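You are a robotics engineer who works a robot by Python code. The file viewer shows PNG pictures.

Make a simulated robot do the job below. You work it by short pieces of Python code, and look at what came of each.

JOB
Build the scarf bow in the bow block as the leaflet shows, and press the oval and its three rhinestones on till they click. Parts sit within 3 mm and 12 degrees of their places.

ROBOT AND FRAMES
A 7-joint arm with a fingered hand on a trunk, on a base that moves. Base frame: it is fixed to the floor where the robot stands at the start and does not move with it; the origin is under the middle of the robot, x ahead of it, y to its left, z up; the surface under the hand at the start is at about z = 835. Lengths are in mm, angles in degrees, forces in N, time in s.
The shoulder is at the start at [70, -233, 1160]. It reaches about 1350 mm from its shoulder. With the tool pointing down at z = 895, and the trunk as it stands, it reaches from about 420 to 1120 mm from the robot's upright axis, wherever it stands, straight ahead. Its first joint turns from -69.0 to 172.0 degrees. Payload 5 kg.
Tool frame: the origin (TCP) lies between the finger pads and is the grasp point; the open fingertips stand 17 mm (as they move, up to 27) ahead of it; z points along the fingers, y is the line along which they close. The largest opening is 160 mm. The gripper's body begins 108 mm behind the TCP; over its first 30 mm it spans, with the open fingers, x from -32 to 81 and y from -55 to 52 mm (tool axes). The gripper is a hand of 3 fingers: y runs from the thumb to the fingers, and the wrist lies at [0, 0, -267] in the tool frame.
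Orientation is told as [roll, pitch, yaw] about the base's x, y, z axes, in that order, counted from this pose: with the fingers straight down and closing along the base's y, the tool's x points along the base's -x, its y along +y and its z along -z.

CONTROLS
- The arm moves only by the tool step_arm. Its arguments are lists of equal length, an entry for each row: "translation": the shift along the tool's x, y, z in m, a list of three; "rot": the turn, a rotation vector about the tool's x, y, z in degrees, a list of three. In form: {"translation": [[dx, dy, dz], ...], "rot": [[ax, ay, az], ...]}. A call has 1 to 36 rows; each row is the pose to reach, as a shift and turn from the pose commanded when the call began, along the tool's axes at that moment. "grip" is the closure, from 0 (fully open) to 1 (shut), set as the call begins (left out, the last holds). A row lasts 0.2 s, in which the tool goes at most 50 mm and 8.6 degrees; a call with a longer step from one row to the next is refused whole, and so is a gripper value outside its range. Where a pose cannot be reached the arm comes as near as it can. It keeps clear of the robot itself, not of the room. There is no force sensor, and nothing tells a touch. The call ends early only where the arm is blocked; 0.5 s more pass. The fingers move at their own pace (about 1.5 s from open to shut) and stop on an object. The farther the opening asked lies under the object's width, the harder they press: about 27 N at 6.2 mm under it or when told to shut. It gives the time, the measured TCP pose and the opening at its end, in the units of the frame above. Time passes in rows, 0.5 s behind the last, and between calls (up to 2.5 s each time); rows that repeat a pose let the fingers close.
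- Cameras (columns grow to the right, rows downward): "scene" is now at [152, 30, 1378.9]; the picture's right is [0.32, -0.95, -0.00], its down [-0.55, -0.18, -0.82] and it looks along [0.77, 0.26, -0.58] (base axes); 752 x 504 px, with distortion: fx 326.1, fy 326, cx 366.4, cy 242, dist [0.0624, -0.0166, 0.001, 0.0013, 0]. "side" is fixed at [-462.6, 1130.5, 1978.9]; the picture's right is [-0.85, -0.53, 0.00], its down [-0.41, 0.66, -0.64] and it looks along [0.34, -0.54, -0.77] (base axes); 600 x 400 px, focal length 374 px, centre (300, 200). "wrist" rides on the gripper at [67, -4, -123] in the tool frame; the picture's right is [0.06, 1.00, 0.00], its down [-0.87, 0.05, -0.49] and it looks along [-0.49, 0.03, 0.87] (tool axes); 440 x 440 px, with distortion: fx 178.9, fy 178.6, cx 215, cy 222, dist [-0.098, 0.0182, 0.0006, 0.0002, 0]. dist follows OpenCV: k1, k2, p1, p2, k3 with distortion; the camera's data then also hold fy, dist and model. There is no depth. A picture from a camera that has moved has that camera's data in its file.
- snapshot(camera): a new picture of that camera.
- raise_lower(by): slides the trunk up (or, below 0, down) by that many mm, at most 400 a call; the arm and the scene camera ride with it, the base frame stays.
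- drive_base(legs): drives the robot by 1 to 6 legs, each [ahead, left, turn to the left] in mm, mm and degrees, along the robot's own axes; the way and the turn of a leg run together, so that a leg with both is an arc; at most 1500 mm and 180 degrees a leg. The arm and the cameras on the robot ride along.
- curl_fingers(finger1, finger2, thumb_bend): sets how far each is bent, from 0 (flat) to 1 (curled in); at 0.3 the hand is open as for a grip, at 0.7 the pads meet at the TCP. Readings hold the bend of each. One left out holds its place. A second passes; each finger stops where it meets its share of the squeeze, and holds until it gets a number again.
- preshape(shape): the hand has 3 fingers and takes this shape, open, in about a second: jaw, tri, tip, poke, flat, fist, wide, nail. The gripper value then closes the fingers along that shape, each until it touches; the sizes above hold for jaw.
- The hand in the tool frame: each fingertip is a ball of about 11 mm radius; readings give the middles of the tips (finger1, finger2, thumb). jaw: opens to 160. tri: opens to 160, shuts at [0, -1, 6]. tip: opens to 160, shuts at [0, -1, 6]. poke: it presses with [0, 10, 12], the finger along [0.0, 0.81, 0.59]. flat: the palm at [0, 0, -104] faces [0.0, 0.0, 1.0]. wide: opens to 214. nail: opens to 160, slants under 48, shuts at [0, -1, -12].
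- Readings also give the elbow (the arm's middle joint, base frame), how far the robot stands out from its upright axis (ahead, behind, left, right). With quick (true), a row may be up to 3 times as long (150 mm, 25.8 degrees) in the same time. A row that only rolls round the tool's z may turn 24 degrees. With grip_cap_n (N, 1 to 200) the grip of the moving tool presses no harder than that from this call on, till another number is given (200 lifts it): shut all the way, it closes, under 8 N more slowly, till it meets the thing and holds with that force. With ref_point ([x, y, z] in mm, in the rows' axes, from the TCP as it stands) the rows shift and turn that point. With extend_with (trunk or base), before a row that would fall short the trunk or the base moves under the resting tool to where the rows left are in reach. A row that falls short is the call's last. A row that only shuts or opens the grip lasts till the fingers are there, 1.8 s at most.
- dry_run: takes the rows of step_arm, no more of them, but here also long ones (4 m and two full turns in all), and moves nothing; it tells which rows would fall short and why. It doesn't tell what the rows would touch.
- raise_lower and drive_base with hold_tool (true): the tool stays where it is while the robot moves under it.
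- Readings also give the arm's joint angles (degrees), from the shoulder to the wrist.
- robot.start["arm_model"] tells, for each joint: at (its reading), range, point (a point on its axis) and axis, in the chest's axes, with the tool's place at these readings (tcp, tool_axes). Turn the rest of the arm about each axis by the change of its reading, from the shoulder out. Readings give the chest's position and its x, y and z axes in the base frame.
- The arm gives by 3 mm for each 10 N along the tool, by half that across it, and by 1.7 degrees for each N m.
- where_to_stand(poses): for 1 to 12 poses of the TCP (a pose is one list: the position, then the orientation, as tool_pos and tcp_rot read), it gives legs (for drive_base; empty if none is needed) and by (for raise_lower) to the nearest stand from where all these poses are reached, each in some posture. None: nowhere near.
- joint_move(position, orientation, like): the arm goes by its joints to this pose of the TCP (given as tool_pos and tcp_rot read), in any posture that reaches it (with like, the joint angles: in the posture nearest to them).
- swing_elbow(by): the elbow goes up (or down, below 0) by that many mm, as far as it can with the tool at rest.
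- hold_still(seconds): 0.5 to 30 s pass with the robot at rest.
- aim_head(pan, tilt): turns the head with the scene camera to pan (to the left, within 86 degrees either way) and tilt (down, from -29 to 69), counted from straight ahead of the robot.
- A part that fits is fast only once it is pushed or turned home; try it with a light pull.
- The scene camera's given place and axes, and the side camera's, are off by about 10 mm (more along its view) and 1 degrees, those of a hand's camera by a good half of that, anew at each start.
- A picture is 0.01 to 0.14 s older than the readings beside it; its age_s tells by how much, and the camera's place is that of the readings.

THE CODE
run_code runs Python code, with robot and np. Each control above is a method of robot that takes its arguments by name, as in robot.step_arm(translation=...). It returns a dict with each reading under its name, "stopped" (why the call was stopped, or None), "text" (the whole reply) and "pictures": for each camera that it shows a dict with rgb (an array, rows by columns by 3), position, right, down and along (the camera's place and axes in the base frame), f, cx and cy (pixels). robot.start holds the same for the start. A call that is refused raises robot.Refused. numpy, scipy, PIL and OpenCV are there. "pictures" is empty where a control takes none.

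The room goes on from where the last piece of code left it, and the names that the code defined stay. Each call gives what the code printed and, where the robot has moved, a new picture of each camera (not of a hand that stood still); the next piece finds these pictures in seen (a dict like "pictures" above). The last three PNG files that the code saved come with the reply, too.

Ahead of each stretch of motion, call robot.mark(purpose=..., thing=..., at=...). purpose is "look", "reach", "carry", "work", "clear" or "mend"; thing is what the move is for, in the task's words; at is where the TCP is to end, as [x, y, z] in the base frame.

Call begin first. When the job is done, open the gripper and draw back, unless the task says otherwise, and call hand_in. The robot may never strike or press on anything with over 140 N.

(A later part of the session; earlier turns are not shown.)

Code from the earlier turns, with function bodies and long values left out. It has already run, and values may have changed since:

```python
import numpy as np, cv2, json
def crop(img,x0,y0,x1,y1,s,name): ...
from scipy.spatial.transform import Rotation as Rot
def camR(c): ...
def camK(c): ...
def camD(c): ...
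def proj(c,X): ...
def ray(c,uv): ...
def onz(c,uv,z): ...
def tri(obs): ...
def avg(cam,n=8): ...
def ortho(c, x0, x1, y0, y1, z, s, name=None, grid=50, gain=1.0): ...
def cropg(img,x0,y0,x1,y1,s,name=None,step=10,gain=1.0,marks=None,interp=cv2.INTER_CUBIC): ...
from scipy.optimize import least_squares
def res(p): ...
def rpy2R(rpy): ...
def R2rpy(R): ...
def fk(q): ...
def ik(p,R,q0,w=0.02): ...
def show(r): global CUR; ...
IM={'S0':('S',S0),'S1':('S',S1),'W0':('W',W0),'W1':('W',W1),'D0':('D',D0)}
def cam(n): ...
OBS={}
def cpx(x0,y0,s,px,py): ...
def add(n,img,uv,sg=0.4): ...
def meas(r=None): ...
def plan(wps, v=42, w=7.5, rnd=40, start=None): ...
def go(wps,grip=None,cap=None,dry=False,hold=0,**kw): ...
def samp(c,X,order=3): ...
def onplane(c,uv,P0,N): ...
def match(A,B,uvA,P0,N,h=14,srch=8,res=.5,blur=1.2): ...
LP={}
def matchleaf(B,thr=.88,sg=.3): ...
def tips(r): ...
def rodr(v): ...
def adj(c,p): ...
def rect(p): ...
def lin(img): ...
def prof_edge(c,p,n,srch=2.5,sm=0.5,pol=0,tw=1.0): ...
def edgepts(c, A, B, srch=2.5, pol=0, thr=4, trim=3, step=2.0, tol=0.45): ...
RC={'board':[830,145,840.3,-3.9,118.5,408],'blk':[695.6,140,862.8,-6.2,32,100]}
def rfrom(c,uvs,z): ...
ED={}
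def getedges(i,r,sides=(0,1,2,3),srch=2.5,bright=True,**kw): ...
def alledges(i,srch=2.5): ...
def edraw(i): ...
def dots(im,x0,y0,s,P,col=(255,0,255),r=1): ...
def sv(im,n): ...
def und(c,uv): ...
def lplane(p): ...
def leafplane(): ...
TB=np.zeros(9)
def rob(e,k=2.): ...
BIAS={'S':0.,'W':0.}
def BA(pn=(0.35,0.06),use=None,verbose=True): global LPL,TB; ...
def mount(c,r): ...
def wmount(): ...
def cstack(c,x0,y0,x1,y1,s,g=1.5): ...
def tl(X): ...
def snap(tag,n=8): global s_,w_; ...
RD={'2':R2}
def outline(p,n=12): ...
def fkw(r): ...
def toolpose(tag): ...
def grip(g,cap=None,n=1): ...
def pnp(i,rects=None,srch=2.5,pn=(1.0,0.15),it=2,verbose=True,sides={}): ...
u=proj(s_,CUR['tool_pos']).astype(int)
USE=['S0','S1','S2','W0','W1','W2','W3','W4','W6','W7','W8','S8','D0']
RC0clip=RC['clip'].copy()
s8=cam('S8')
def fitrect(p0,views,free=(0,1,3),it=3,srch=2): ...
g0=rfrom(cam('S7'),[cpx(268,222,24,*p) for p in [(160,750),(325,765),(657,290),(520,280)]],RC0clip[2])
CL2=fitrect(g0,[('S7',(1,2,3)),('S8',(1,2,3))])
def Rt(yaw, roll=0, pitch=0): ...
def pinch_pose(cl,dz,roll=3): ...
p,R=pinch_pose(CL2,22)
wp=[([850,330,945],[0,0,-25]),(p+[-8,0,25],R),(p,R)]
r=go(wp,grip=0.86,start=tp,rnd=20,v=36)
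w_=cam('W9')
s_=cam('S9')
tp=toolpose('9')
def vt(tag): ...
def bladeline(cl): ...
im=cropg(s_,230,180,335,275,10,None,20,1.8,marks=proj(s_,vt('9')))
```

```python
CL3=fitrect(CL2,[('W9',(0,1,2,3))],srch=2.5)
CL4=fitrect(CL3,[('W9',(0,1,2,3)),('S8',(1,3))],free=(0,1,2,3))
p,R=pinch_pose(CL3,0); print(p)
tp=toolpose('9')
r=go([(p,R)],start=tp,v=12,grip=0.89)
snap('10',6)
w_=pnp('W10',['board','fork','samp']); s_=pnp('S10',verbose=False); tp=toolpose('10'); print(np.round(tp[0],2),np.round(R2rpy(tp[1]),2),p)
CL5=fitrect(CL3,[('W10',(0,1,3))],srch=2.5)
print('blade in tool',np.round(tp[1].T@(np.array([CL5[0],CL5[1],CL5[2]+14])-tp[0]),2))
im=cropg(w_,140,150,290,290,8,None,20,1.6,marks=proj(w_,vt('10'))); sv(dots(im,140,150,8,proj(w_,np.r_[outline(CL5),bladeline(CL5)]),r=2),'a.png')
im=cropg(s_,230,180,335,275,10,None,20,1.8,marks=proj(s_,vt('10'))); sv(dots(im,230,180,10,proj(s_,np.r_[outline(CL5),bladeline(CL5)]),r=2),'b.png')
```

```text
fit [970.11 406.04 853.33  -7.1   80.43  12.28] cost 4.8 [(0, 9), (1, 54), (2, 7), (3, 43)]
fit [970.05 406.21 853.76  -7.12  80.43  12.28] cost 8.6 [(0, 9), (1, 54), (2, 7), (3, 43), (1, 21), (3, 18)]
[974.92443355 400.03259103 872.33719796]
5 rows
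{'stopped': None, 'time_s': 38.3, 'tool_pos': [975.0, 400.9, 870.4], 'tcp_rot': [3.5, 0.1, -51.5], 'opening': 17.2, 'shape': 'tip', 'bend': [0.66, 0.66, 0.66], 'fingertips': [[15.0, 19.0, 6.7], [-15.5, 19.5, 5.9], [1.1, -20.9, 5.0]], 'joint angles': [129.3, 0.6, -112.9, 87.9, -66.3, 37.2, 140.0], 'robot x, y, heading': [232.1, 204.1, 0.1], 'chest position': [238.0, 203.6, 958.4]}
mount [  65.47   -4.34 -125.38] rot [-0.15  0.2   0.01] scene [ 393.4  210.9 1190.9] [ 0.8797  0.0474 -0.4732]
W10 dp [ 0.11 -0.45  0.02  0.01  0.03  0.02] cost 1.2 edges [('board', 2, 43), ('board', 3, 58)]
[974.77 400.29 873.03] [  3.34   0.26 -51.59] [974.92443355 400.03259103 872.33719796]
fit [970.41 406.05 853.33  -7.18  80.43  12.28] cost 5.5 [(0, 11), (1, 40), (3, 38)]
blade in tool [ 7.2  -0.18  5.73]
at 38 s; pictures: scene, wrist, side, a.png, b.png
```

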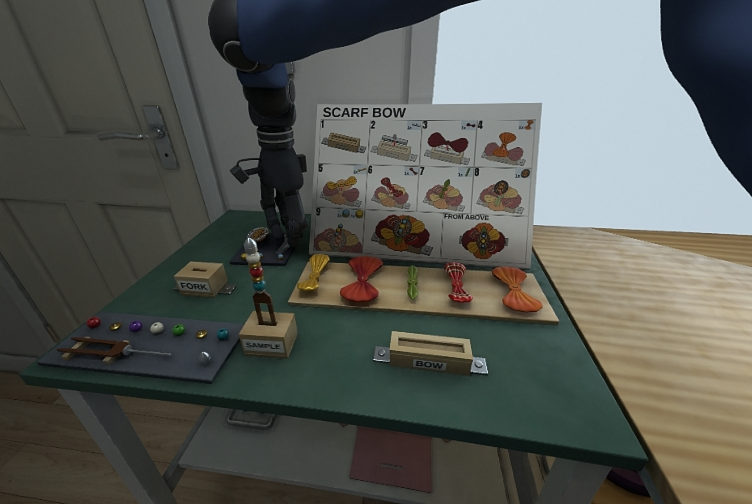

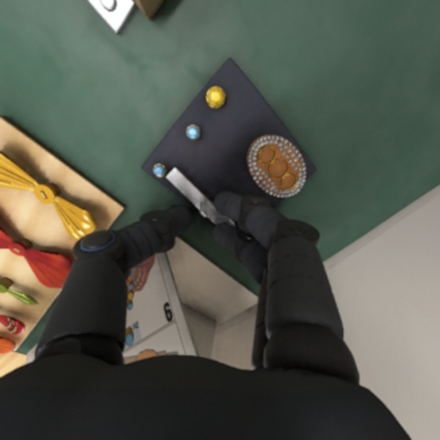

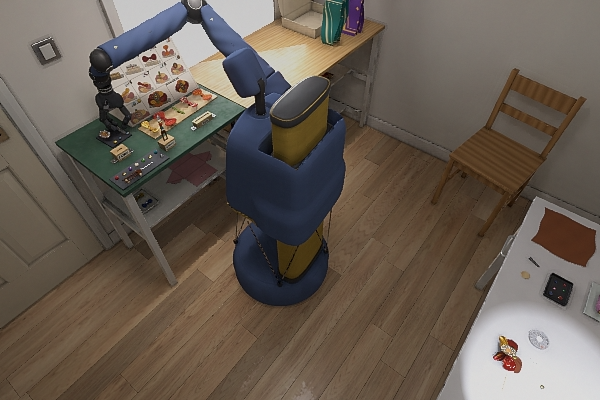

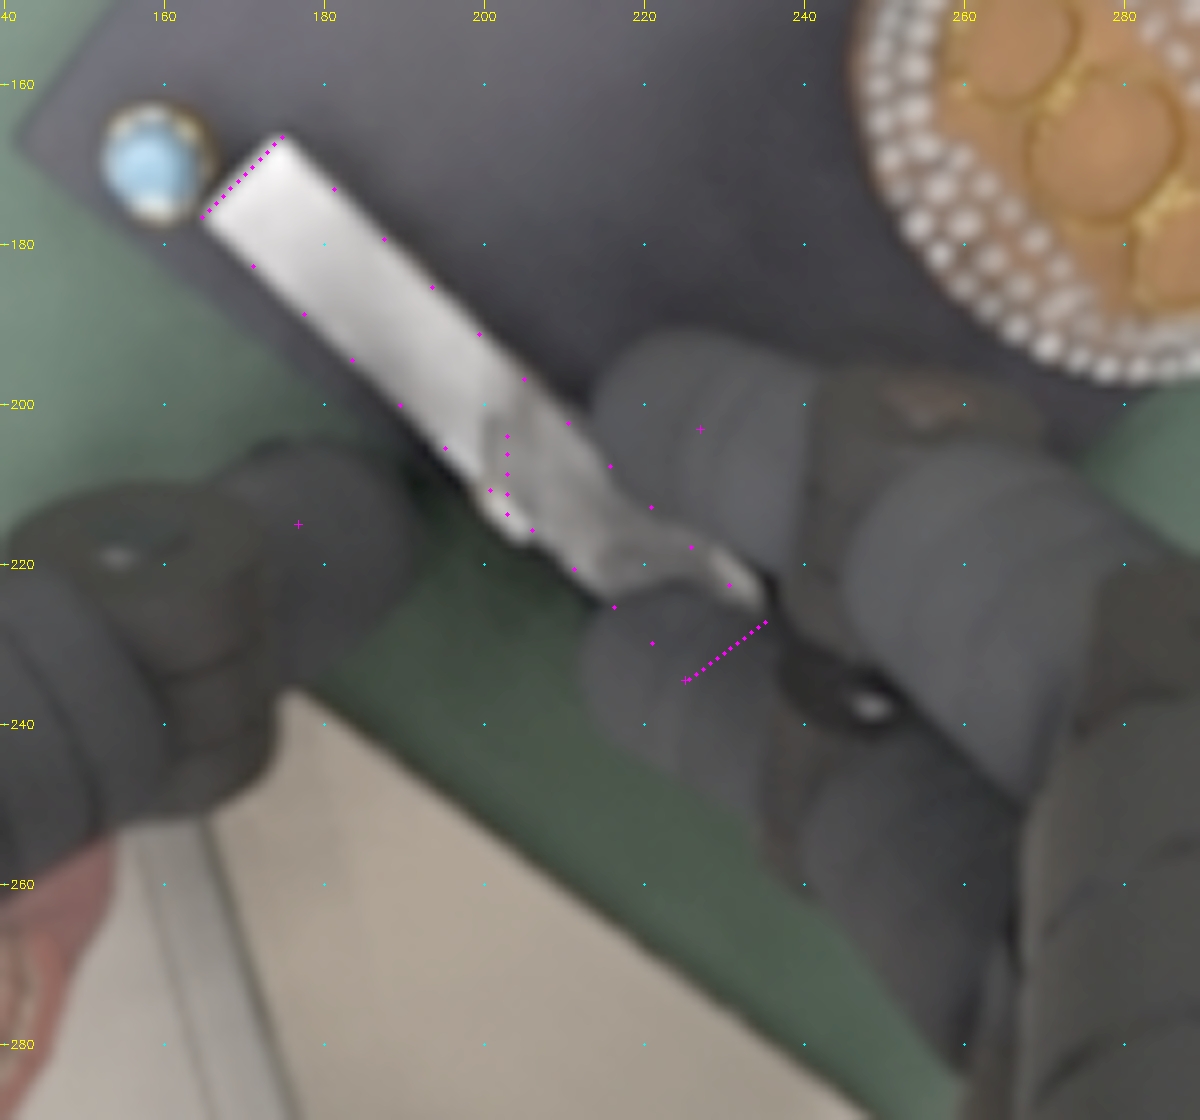

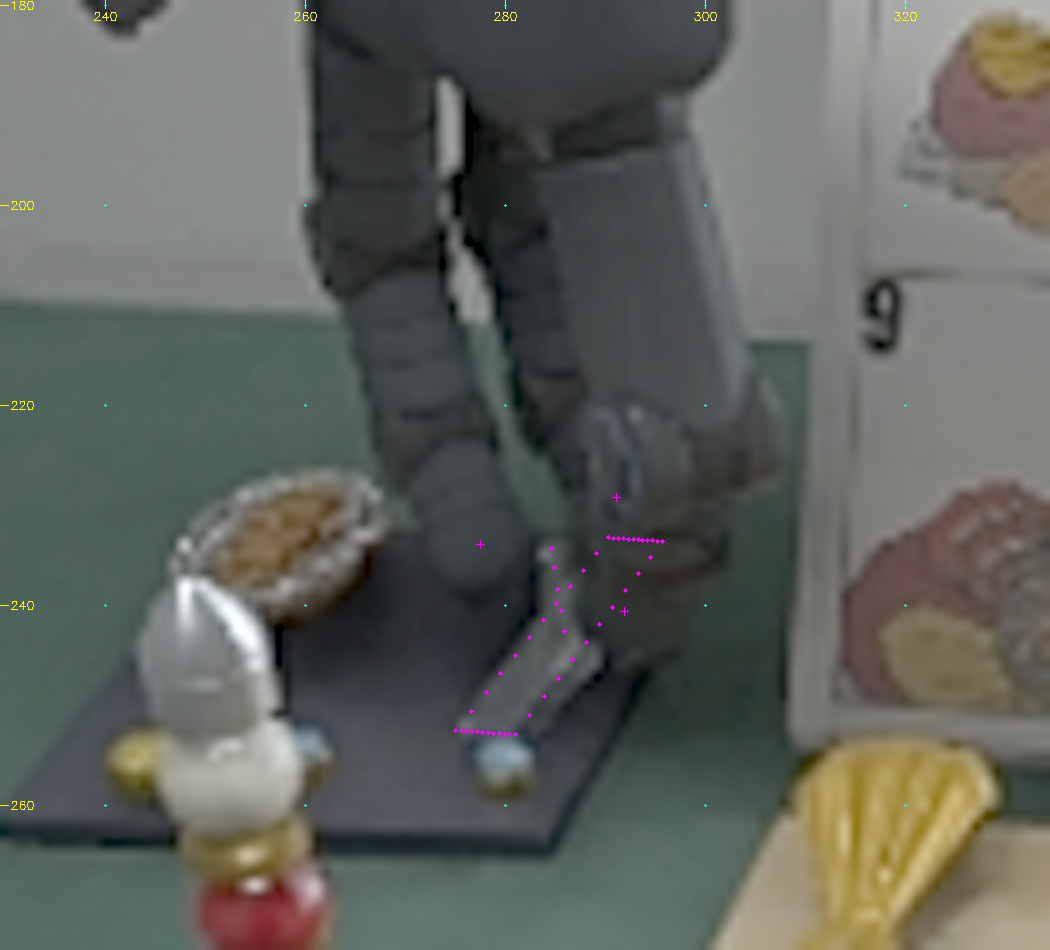

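```python
r=grip(1.0,cap=10)
r=robot.step_arm(translation=[[0,0,-0.003],[0,0,-0.007]],rot=[[0,0,0]]*2); show(r)
snap('11',6)
w_=pnp('W11',['board','fork','samp']); s_=pnp('S11',verbose=False); tp=toolpose('11'); print(np.round(tp[0],2),np.round(R2rpy(tp[1]),2))
c6=CL5+np.array([0,0,7,0,0,0])
im=cropg(w_,140,150,290,290,8,None,20,1.6,marks=proj(w_,vt('11'))); sv(dots(im,140,150,8,proj(w_,np.r_[outline(c6),bladeline(c6)]),r=2),'a.png')
im=cropg(s_,230,180,335,275,10,None,20,1.8,marks=proj(s_,vt('11'))); sv(dots(im,230,180,10,proj(s_,np.r_[outline(c6),bladeline(c6)]),r=2),'b.png')
```

```text
{'stopped': None, 'time_s': 39.6, 'tool_pos': [975.0, 400.9, 870.9], 'tcp_rot': [3.5, 0.1, -51.7], 'opening': 0.0, 'shape': 'tip', 'bend': [0.71, 0.72, 0.7], 'fingertips': [[15.5, 7.0, 5.8], [-14.5, 5.3, 4.2], [-0.4, -7.3, 4.2]], 'joint angles': [129.3, 0.6, -112.9, 87.9, -66.3, 37.3, 140.0], 'robot x, y, heading': [232.1, 204.1, 0.1], 'chest position': [237.9, 203.6, 958.4]}
{'stopped': None, 'time_s': 40.5, 'tool_pos': [975.3, 400.2, 878.7], 'tcp_rot': [3.5, 0.1, -51.7], 'opening': 0.0, 'shape': 'tip', 'bend': [0.71, 0.72, 0.7], 'fingertips': [[15.5, 7.0, 5.8], [-15.2, 4.2, 4.8], [-0.4, -7.3, 4.2]], 'joint angles': [129.7, 0.7, -112.7, 87.7, -66.6, 37.7, 139.7], 'robot x, y, heading': [232.1, 204.1, 0.1], 'chest position': [237.9, 203.7, 958.4]}
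mount [  67.77   -5.92 -123.07] rot [-0.24  0.01  0.18] scene [ 393.3  210.9 1190.9] [ 0.8797  0.0474 -0.4732]
W11 dp [ 0.24  1.52  0.26 -0.11  0.02 -0.01] cost 4.6 edges [('board', 2, 49), ('board', 3, 60)]
[974.19 399.44 879.77] [  3.41   0.2  -51.52]
at 41 s; pictures: scene, wrist, side, a.png, b.png
```

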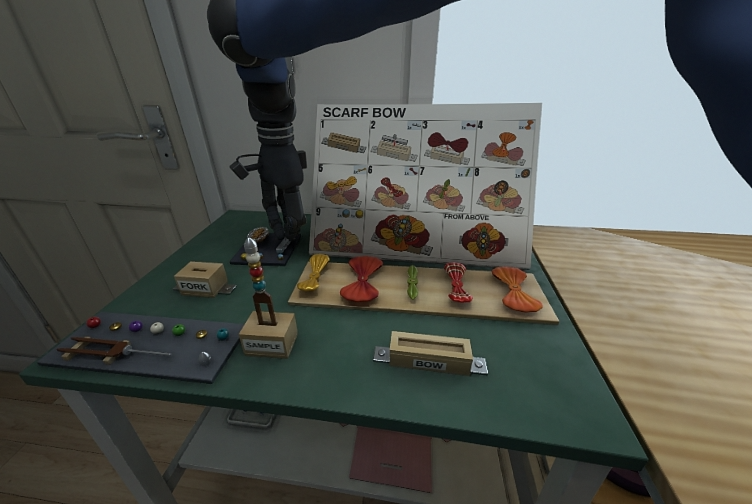

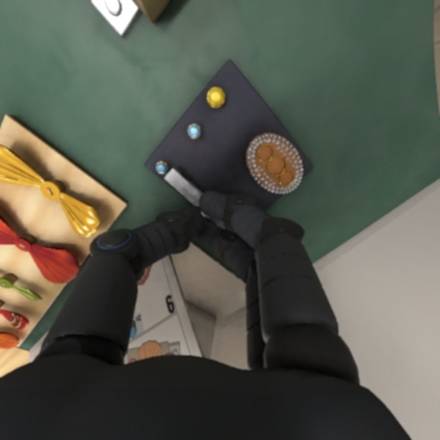

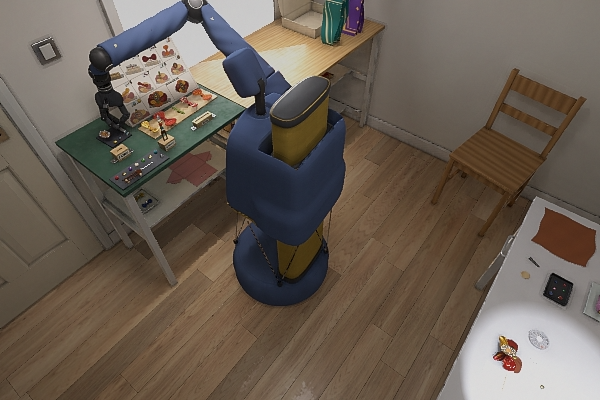

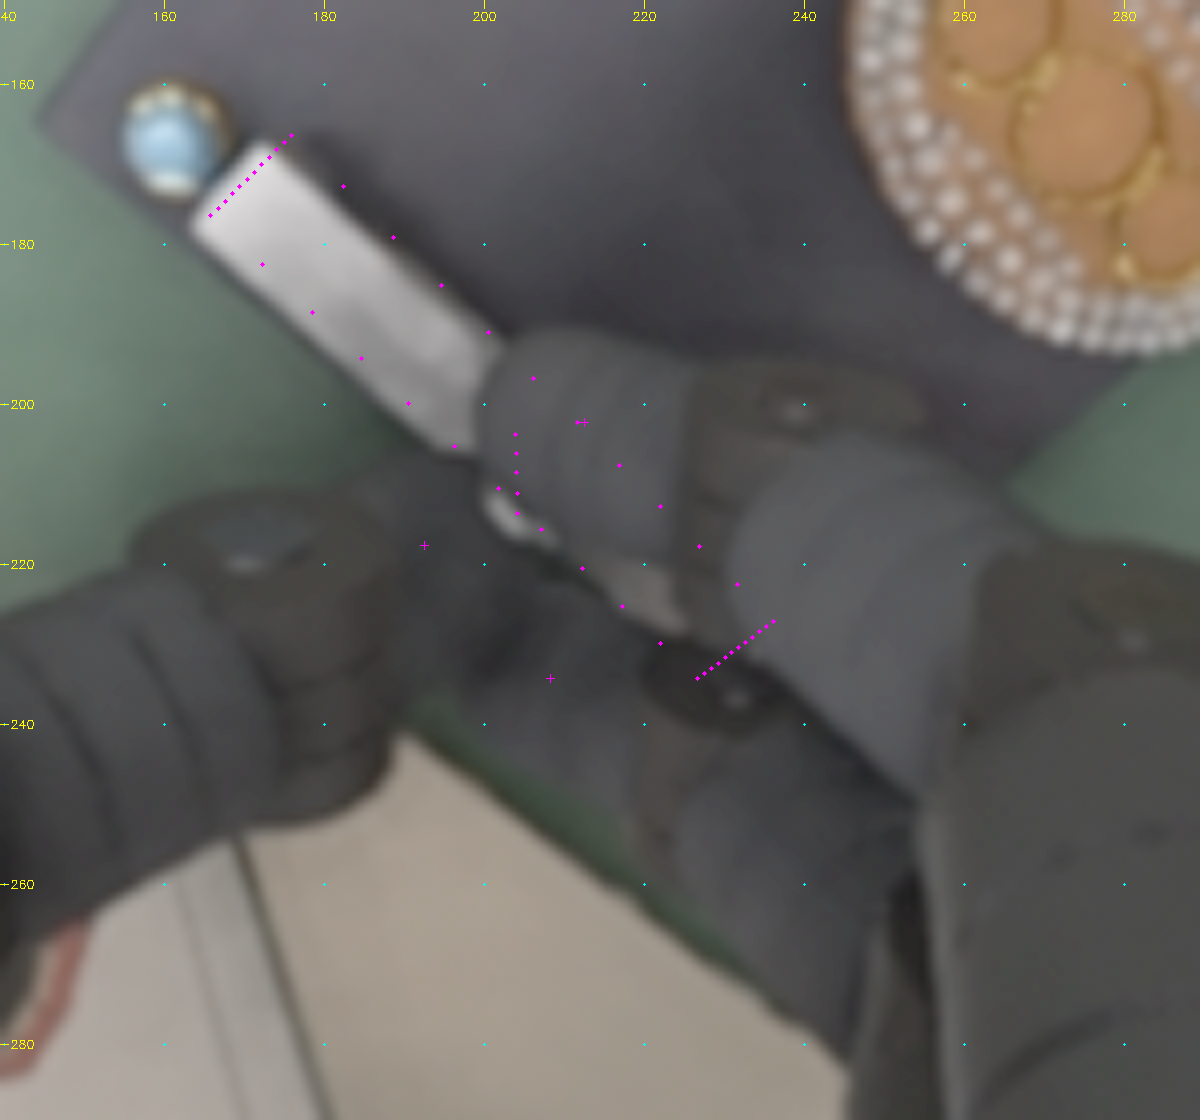

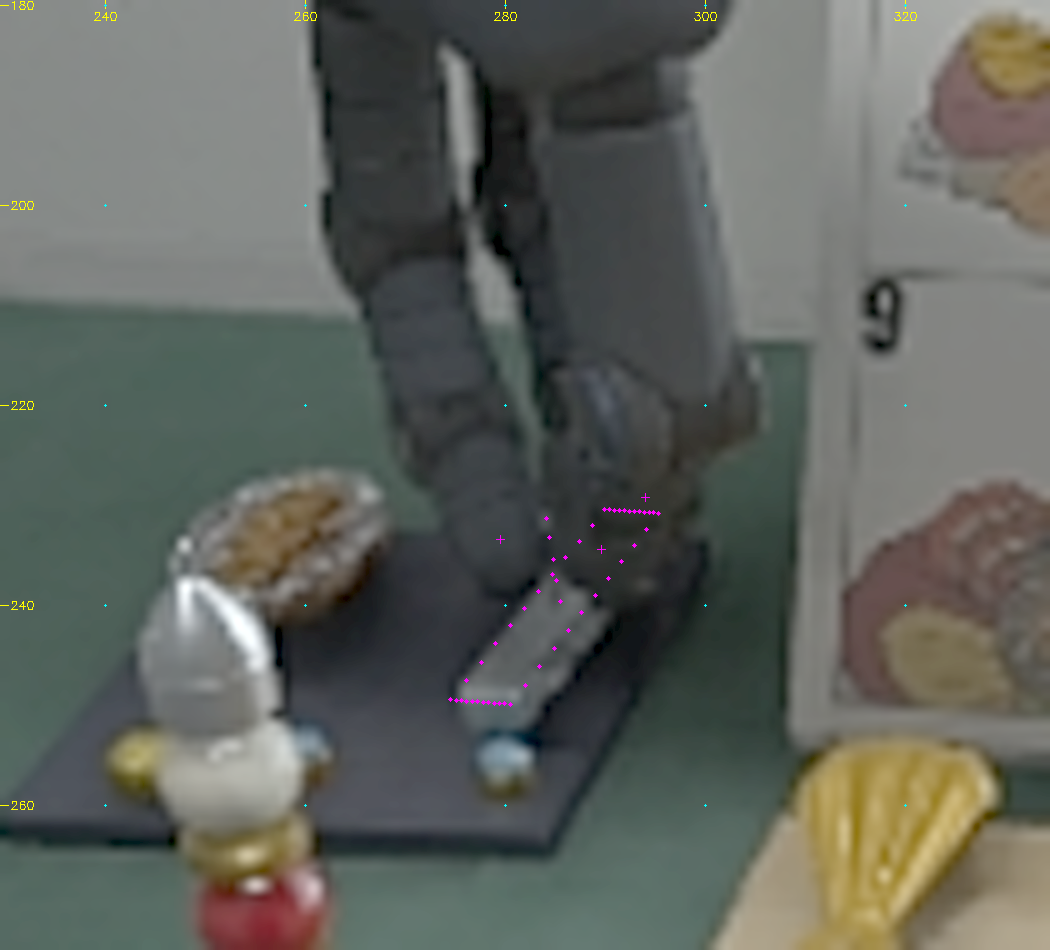

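```python
Wb=avg('wrist',6)
a=IM['W11'][1]['f32'][160:225,155:215].mean(2); b=Wb['f32'][160:225,155:215].mean(2)
print(np.abs(a-b).mean(),np.abs(a-b).max(),cv2.phaseCorrelate(a.astype(np.float64),b.astype(np.float64)))
def box6(p,L,W):
    # p: centre(3), yaw, pitch, roll ; corners FL,FR,BR,BL
    R=Rot.from_euler('ZYX',p[3:6],degrees=True).as_matrix()
    return p[:3]+(np.array([[-1,1,0],[-1,-1,0],[1,-1,0],[1,1,0]])*[L/2,W/2,0])@R.T,R
def fitclip(p0,views,pts=(),prior=None,it=3,srch=3,rng=(0,1)):
    p=np.array(p0,float); L,W=RC0clip[4:6]
    for k in range(it):
        E=[]; Q,_=box6(p,L,W)
        for i,sides in views:
            c=cam(i)
            for sd,t0,t1,pol in sides:
                A,B=Q[sd],Q[(sd+1)%4]
                e=edgepts(c,A+(B-A)*t0,A+(B-A)*t1,srch if k==0 else 1.5,pol,trim=1.2,step=1.)
                if len(e): E.append((c,sd,np.c_[und(c,e),np.ones(len(e))],BIAS.get(i[0],0)*-pol,i,e))
        def f(q):
            Q0,R=box6(q,L,W); r=[]
            for c,sd,u,b,_,_ in E:
                Q=(Q0-c['position'])@camR(c).T; n=np.cross(Q[sd],Q[(sd+1)%4]); n/=np.hypot(n[0],n[1]); r.append(rob((u@n*c['f']+b)/.25)/np.sqrt(max(1,len(u)/2.5)))
            for i,X,uv,sg in pts: r.append((proj(cam(i),q[:3]+R@np.array(X))-uv)/sg)
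            if prior: r.append(prior(q,R))
            return np.concatenate(r)
        s=least_squares(f,p); p=s.x
    print('clip',np.round(p,2),'+-',np.round(np.sqrt(np.diag(np.linalg.pinv(s.jac.T@s.jac))),2),'cost',round(2*s.cost,1),[(e[4],e[1],len(e[2])) for e in E]); return p,E
tp=toolpose('11')
def pinchprior(tp):
    return lambda q,R:np.r_[(tp[1].T@(q[:3]+R@[0,0,14.]-tp[0])-[7.5,-0.5,5.7])/[1.2,1.2,1.0],q[4:6]/8]
q11,E=fitclip([970,405,860.5,-9,0,0],[('W11',[(0,0,1,-1),(1,0,.42,-1),(3,.62,1,-1)]),('S11',[(1,0,.4,-1),(3,.55,1,-1)])],pts=[('W11',[0,0,19.5],cpx(140,150,8,505,516),.7)],prior=pinchprior(tp))
def clipout(q):
    Q,R=box6(q,*RC0clip[4:6]); return np.concatenate([np.linspace(Q[i],Q[(i+1)%4],12) for i in range(4)]+[q[:3]+np.outer([0,5,10,15,19.5],R[:,2])])
im=cropg(w_,140,150,250,250,9,None,20,1.6); sv(dots(im,140,150,9,proj(w_,clipout(q11)),r=2),'a.png')
im=cropg(s_,265,220,305,265,20,None,20,1.8); sv(dots(im,265,220,20,proj(s_,clipout(q11)),r=2),'b.png')
```

```text
0.87698007 3.2778015 ((0.0030153688318641514, -0.012744882129481994), 1.000201171109244)
clip [969.19 405.46 860.72  -4.88   1.64   2.29] +- [0.15 0.3  0.62 0.69 1.44 1.46] cost 7.0 [('W11', 0, 11), ('W11', 1, 36), ('W11', 3, 34), ('S11', 3, 8)]
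at 41 s; pictures: a.png, b.png
```

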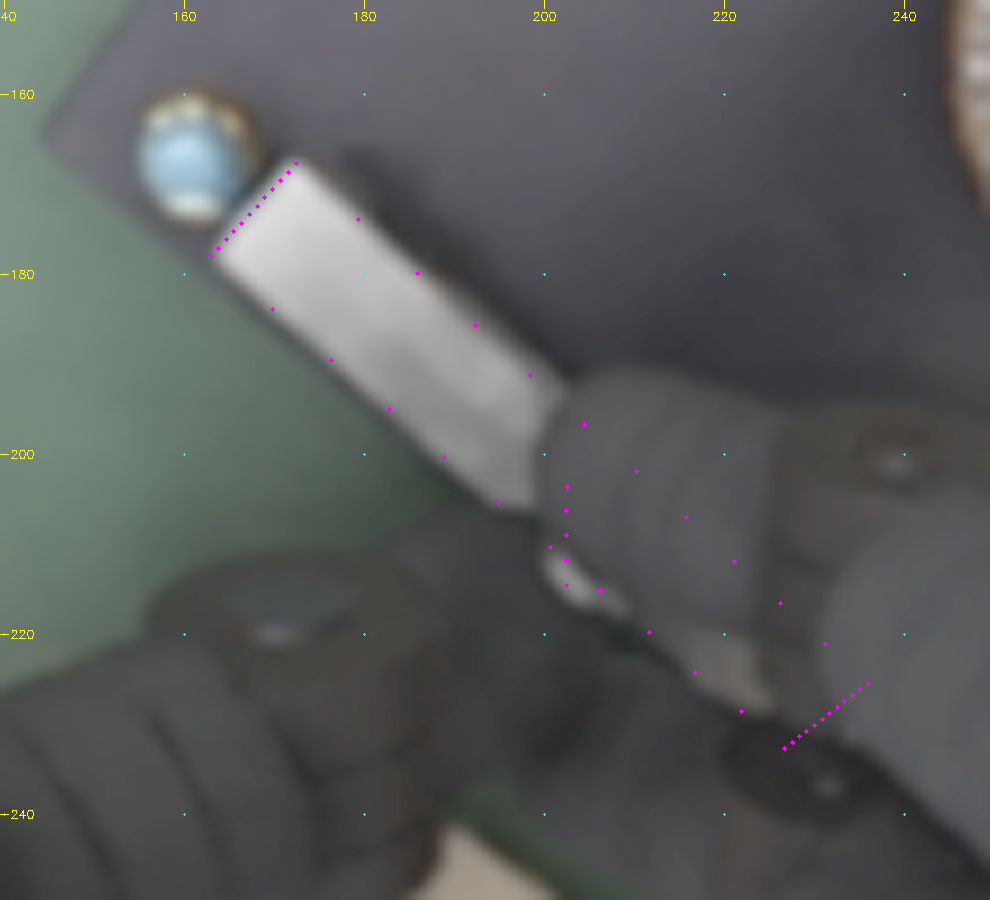

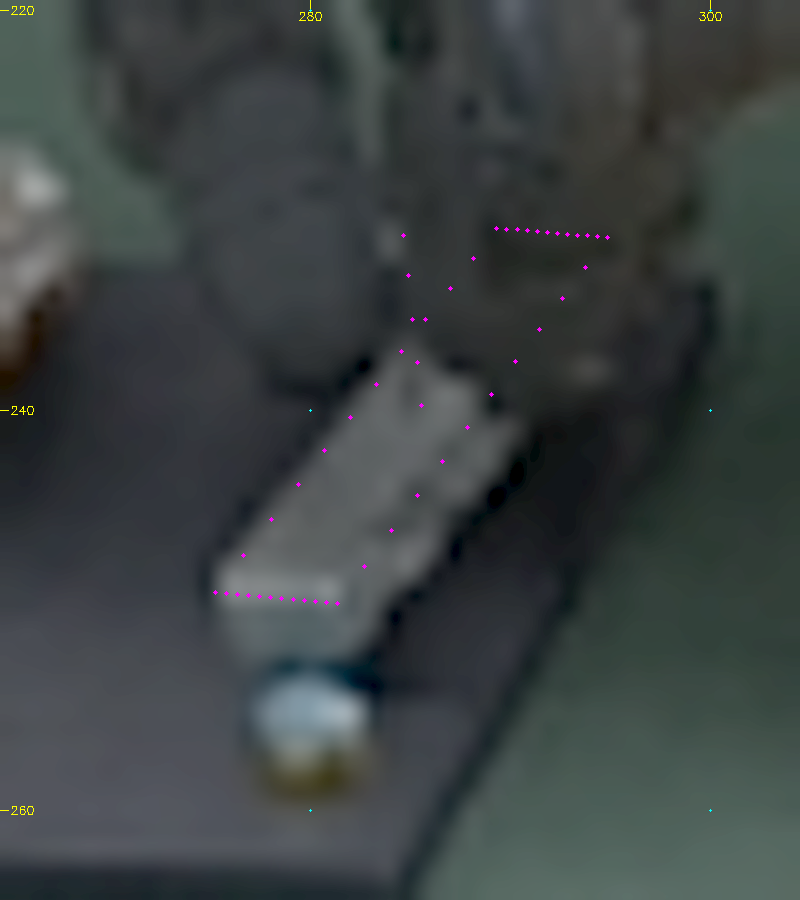

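```python
def rel(tp,P,R): return tp[1].T@(P-tp[0]),tp[1].T@R
def toolfor(relp,P,R):
    Rt_=R@relp[1].T; return P-Rt_@relp[0],Rt_
def Rz(y): return Rot.from_euler('z',y,degrees=True).as_matrix()
relc=rel(tp,q11[:3],box6(q11,1,1)[1])
BC=(RC['rec'][:2]+RC['blk'][:2])/2; BZ=RC['blk'][2]; BY=RC['blk'][3]
p,R=toolfor(relc,np.r_[BC,BZ+10.5+7],Rz(BY+90)); print(p,R2rpy(R))
robot.mark(purpose='carry',thing='clip',at=list(np.round(p-[0,0,12])))
wp=[([965,398,905],[3,0,-51]),([895,380,928],[3,0,-38]),([820,265,930],[3,0,-3]),(p+[4,6,22],R),(p,R)]
r=go(wp,start=tp,v=36,w=7,rnd=18)
snap('12',8)
w_=pnp('W12',['board','blk','samp','fork'],sides={'blk':(0,2)}); s_=pnp('S12',['board','blk','samp','fork'],verbose=False); tp=toolpose('12'); print(np.round(tp[0],2),np.round(R2rpy(tp[1]),2))
def absq(tp,relp): return np.r_[tp[0]+tp[1]@relp[0],Rot.from_matrix(tp[1]@relp[1]).as_euler('ZYX',degrees=True)]
q=absq(tp,relc); print(q)
im=cropg(w_,140,140,280,270,9,None,20,1.3); dots(im,140,140,9,proj(w_,np.r_[outline(RC['rec']),outline(RC['blk'])]),(0,0,255),2); sv(dots(im,140,140,9,proj(w_,clipout(q)),r=2),'a.png')
im=cropg(s_,375,295,495,385,12,None,20,1.6); dots(im,375,295,12,proj(s_,np.r_[outline(RC['rec']),outline(RC['blk'])]),(0,0,255),2); sv(dots(im,375,295,12,proj(s_,clipout(q)),r=2),'b.png')
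```

```text
[700.25427608 149.49015698 902.50695785] [ 3.02257667 -2.58532359 37.55800358]
17 rows
{'stopped': None, 'time_s': 44.3, 'tool_pos': [700.7, 150.6, 899.5], 'tcp_rot': [3.1, -2.5, 37.2], 'opening': 0.0, 'shape': 'tip', 'bend': [0.71, 0.72, 0.7], 'fingertips': [[15.5, 7.0, 5.8], [-15.2, 4.2, 4.8], [-0.4, -7.3, 4.2]], 'joint angles': [147.3, 31.3, -111.5, 135.8, -56.3, 39.2, 71.5], 'robot x, y, heading': [232.1, 204.1, 0.1], 'chest position': [236.2, 203.1, 959.6]}
mount [  66.16   -3.3  -125.57] rot [-0.1   0.07  0.08] scene [ 391.5  208.2 1192.4] [ 0.8804  0.0483 -0.4718]
W12 dp [-0.85 -0.43  0.92  0.15 -0.04  0.09] cost 14.0 edges [('board', 0, 39), ('board', 2, 21), ('board', 3, 10), ('blk', 0, 28), ('blk', 2, 32)]
[700.76 150.33 901.45] [ 3.   -2.26 37.14]
[6.95359112e+02 1.45861731e+02 8.82090261e+02 8.37416310e+01
 2.41997039e-01 2.21004467e-01]
at 44 s; pictures: scene, wrist, side, a.png, b.png
```

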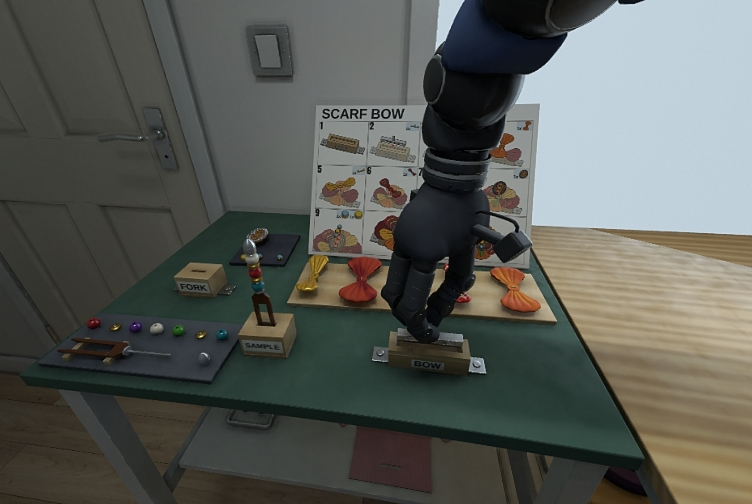

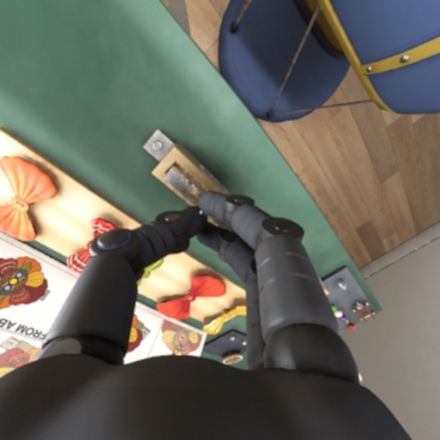

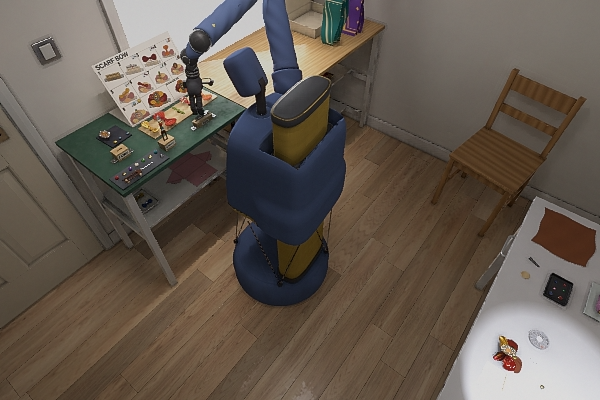

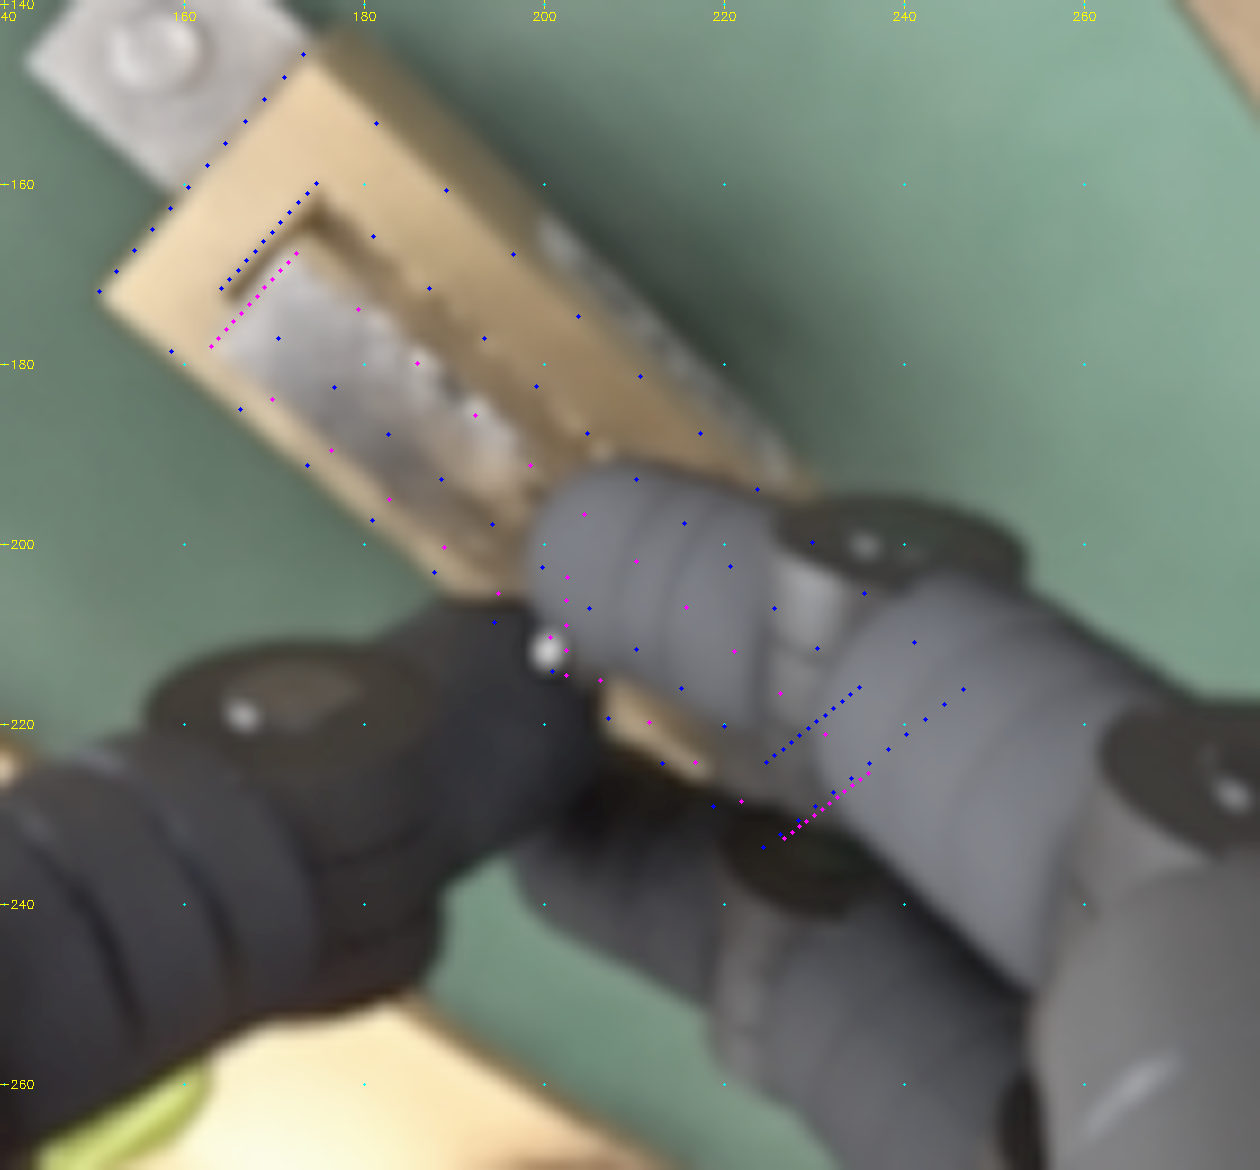

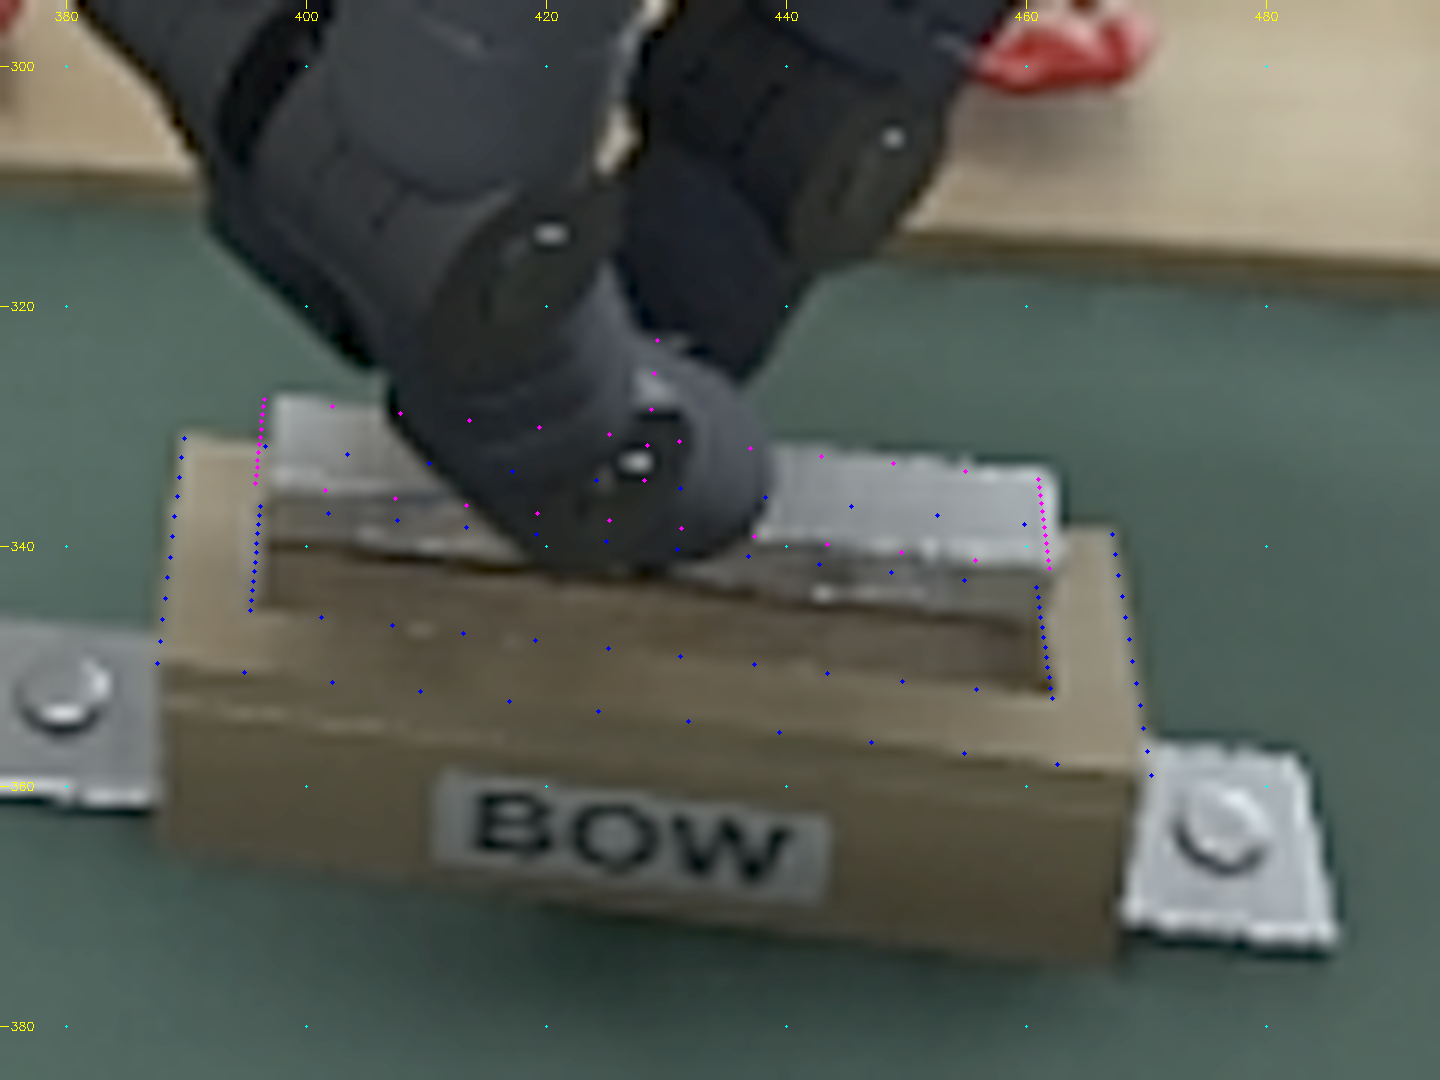

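```python
w_=pnp('W12',['board','blk','samp','fork','rec'],sides={'blk':(0,1,2),'rec':(1,)},srch=2); tp=toolpose('12'); print(np.round(tp[0],2),np.round(R2rpy(tp[1]),2))
q12,E=fitclip(absq(tp,relc),[('W12',[(0,0,1,0),(1,0,.3,0)]),('S12',[(0,0,1,-1),(2,0,1,-1),(1,0,.33,-1),(1,.87,1,-1),(3,0,.15,-1),(3,.66,1,-1)])],prior=pinchprior(tp),srch=1.8)
print(absq(tp,relc)); print(BC,BZ,BY+90)
im=cropg(w_,140,140,240,230,12,None,20,1.3); dots(im,140,140,12,proj(w_,np.r_[outline(RC['rec']),outline(RC['blk'])]),(0,0,255),2)
for e in E:
    if e[4][0]=='W': dots(im,140,140,12,e[5],(0,255,0),1)
sv(dots(im,140,140,12,proj(w_,clipout(q12)),r=2),'a.png')
im=cropg(s_,385,318,475,365,17,None,20,1.6); dots(im,385,318,17,proj(s_,np.r_[outline(RC['rec']),outline(RC['blk'])]),(0,0,255),2)
for e in E:
    if e[4][0]=='S': dots(im,385,318,17,e[5],(0,255,0),1)
sv(dots(im,385,318,17,proj(s_,clipout(q12)),r=2),'b.png')
```

```text
W12 dp [-1.23 -0.66  0.46  0.16 -0.    0.09] cost 23.4 edges [('board', 0, 38), ('board', 2, 21), ('board', 3, 10), ('blk', 0, 27), ('blk', 1, 14), ('blk', 2, 30), ('rec', 1, 12)]
[700.61 149.8  901.7 ] [ 3.03 -2.25 37.17]
clip [695.32 144.61 882.31  82.75   1.49  -1.86] +- [0.48 0.12 0.5  0.91 0.93 1.29] cost 23.0 [('W12', 0, 11), ('W12', 1, 26), ('S12', 0, 5), ('S12', 2, 4), ('S12', 1, 19), ('S12', 1, 5), ('S12', 3, 7), ('S12', 3, 20)]
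[6.95202308e+02 1.45335010e+02 8.82334452e+02 8.37655372e+01
 2.28524103e-01 2.50012239e-01]
[694.96976127 145.06105797] 865.6036238838758 84.15624706270215
at 44 s; pictures: a.png, b.png
```

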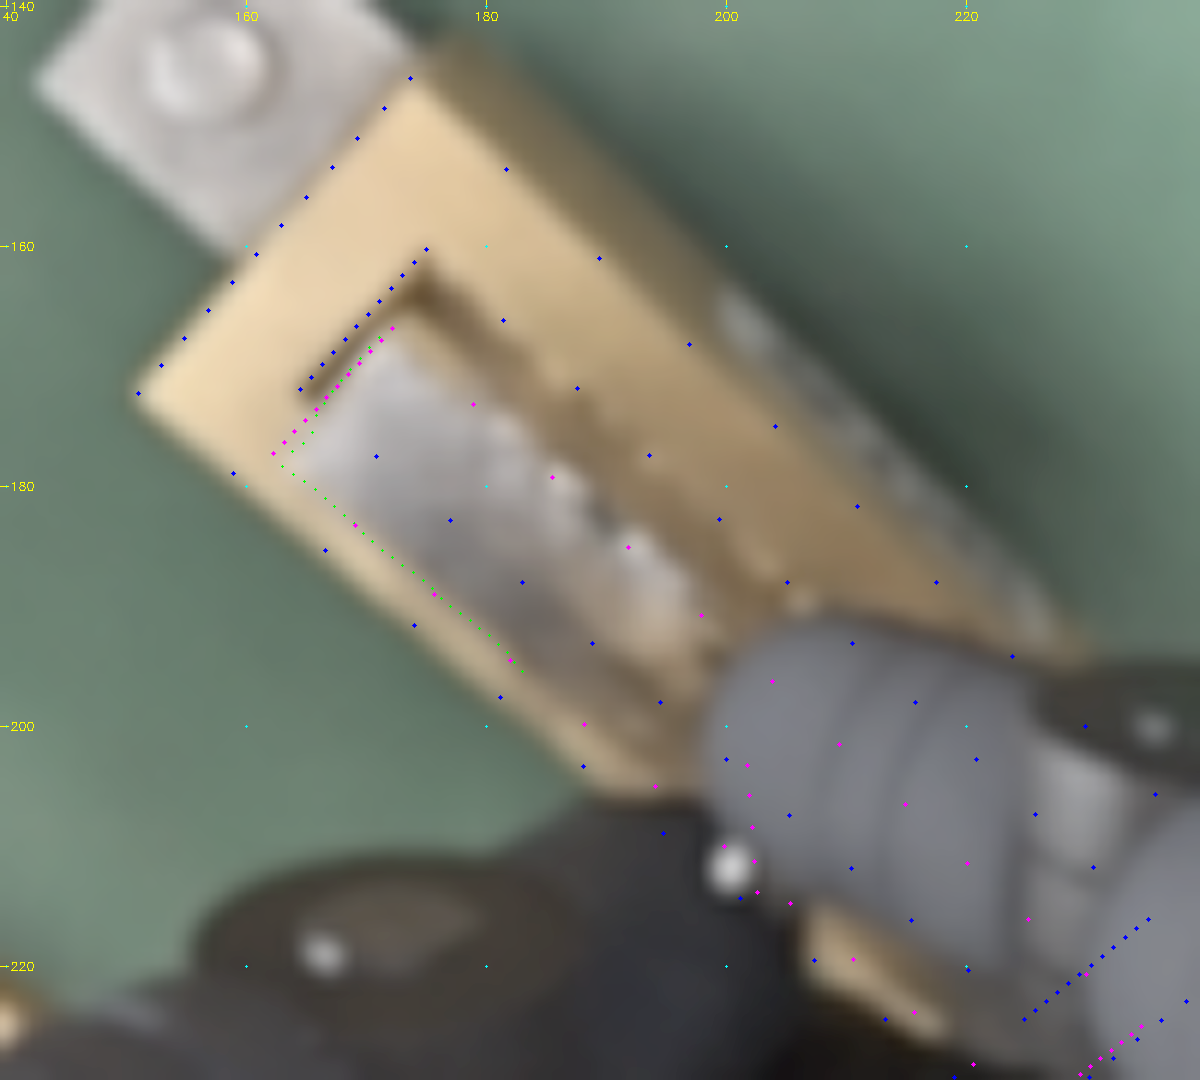

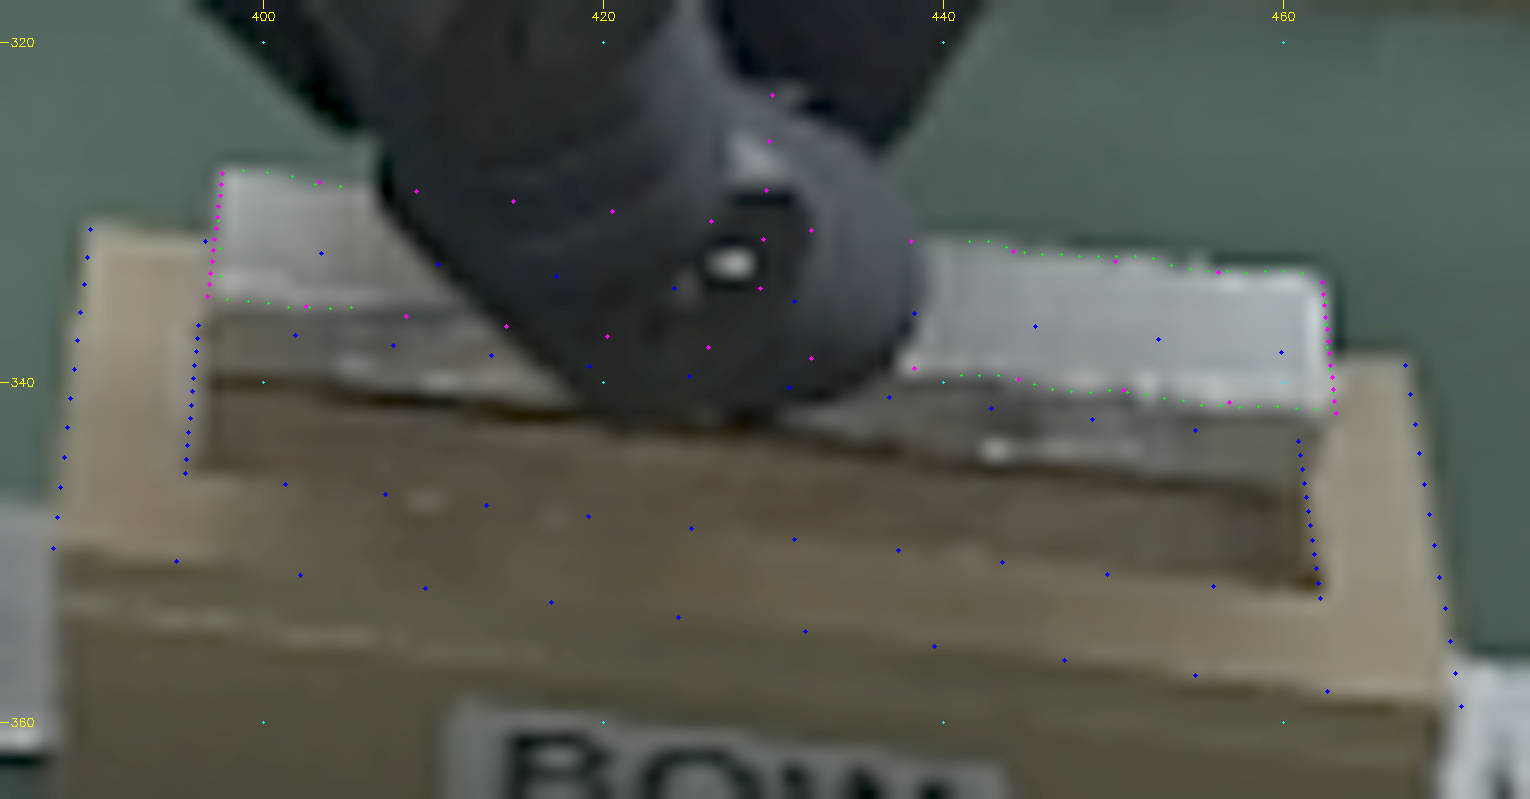

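```python
qc=np.array([695.3,144.8,882.3,83.3,0.8,-0.6])
relc=rel(tp,qc[:3],box6(qc,1,1)[1])
p1,R1=toolfor(relc,np.r_[BC,882.3-3],Rz(BY+90)); p2,R2_=toolfor(relc,np.r_[BC,882.3-11],Rz(BY+90))
r=go([(p1,R1),(p2,R2_)],start=tp,v=3.5,rnd=0)
snap('13',8)
w_=pnp('W13',['board','blk','samp','fork'],sides={'blk':(0,1,2)},srch=2); s_=pnp('S13',['board','blk','samp','fork'],verbose=False); tp=toolpose('13'); print(np.round(tp[0],2),np.round(R2rpy(tp[1]),2),p2,R2rpy(R2_))
q=absq(tp,relc); print(np.round(q,2))
im=cropg(w_,140,140,240,230,10,None,20,1.3); sv(dots(im,140,140,10,proj(w_,clipout(q)),r=2),'a.png')
im=cropg(s_,380,318,480,378,15,None,20,1.6); sv(dots(im,380,318,15,proj(s_,clipout(q)),r=2),'b.png')
```

```text
6 rows
{'stopped': None, 'time_s': 45.8, 'tool_pos': [701.8, 150.1, 891.8], 'tcp_rot': [4.2, -2.4, 38.4], 'opening': 0.0, 'shape': 'tip', 'bend': [0.71, 0.72, 0.7], 'fingertips': [[15.5, 7.0, 5.8], [-15.2, 4.2, 4.8], [-0.4, -7.3, 4.2]], 'joint angles': [146.0, 31.9, -111.7, 136.1, -55.7, 38.4, 70.3], 'robot x, y, heading': [232.1, 204.1, 0.1], 'chest position': [236.2, 203.2, 959.6]}
mount [  67.88   -4.15 -122.88] rot [-0.04  0.13  0.06] scene [ 391.6  208.3 1192.4] [ 0.8804  0.0484 -0.4718]
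W13 dp [ 0.48  0.15  0.65  0.03 -0.    0.03] cost 13.7 edges [('board', 0, 37), ('board', 2, 21), ('board', 3, 12), ('blk', 0, 31), ('blk', 1, 15), ('blk', 2, 22)]
[700.75 149.67 891.78] [ 4.06 -2.33 38.37] [700.37889955 149.84474214 890.72260333] [ 4.02172385 -2.36808929 37.97861531]
[ 6.9536e+02  1.4485e+02  8.7236e+02  8.4550e+01 -0.0000e+00  5.0000e-02]
at 46 s; pictures: scene, wrist, side, a.png, b.png
```

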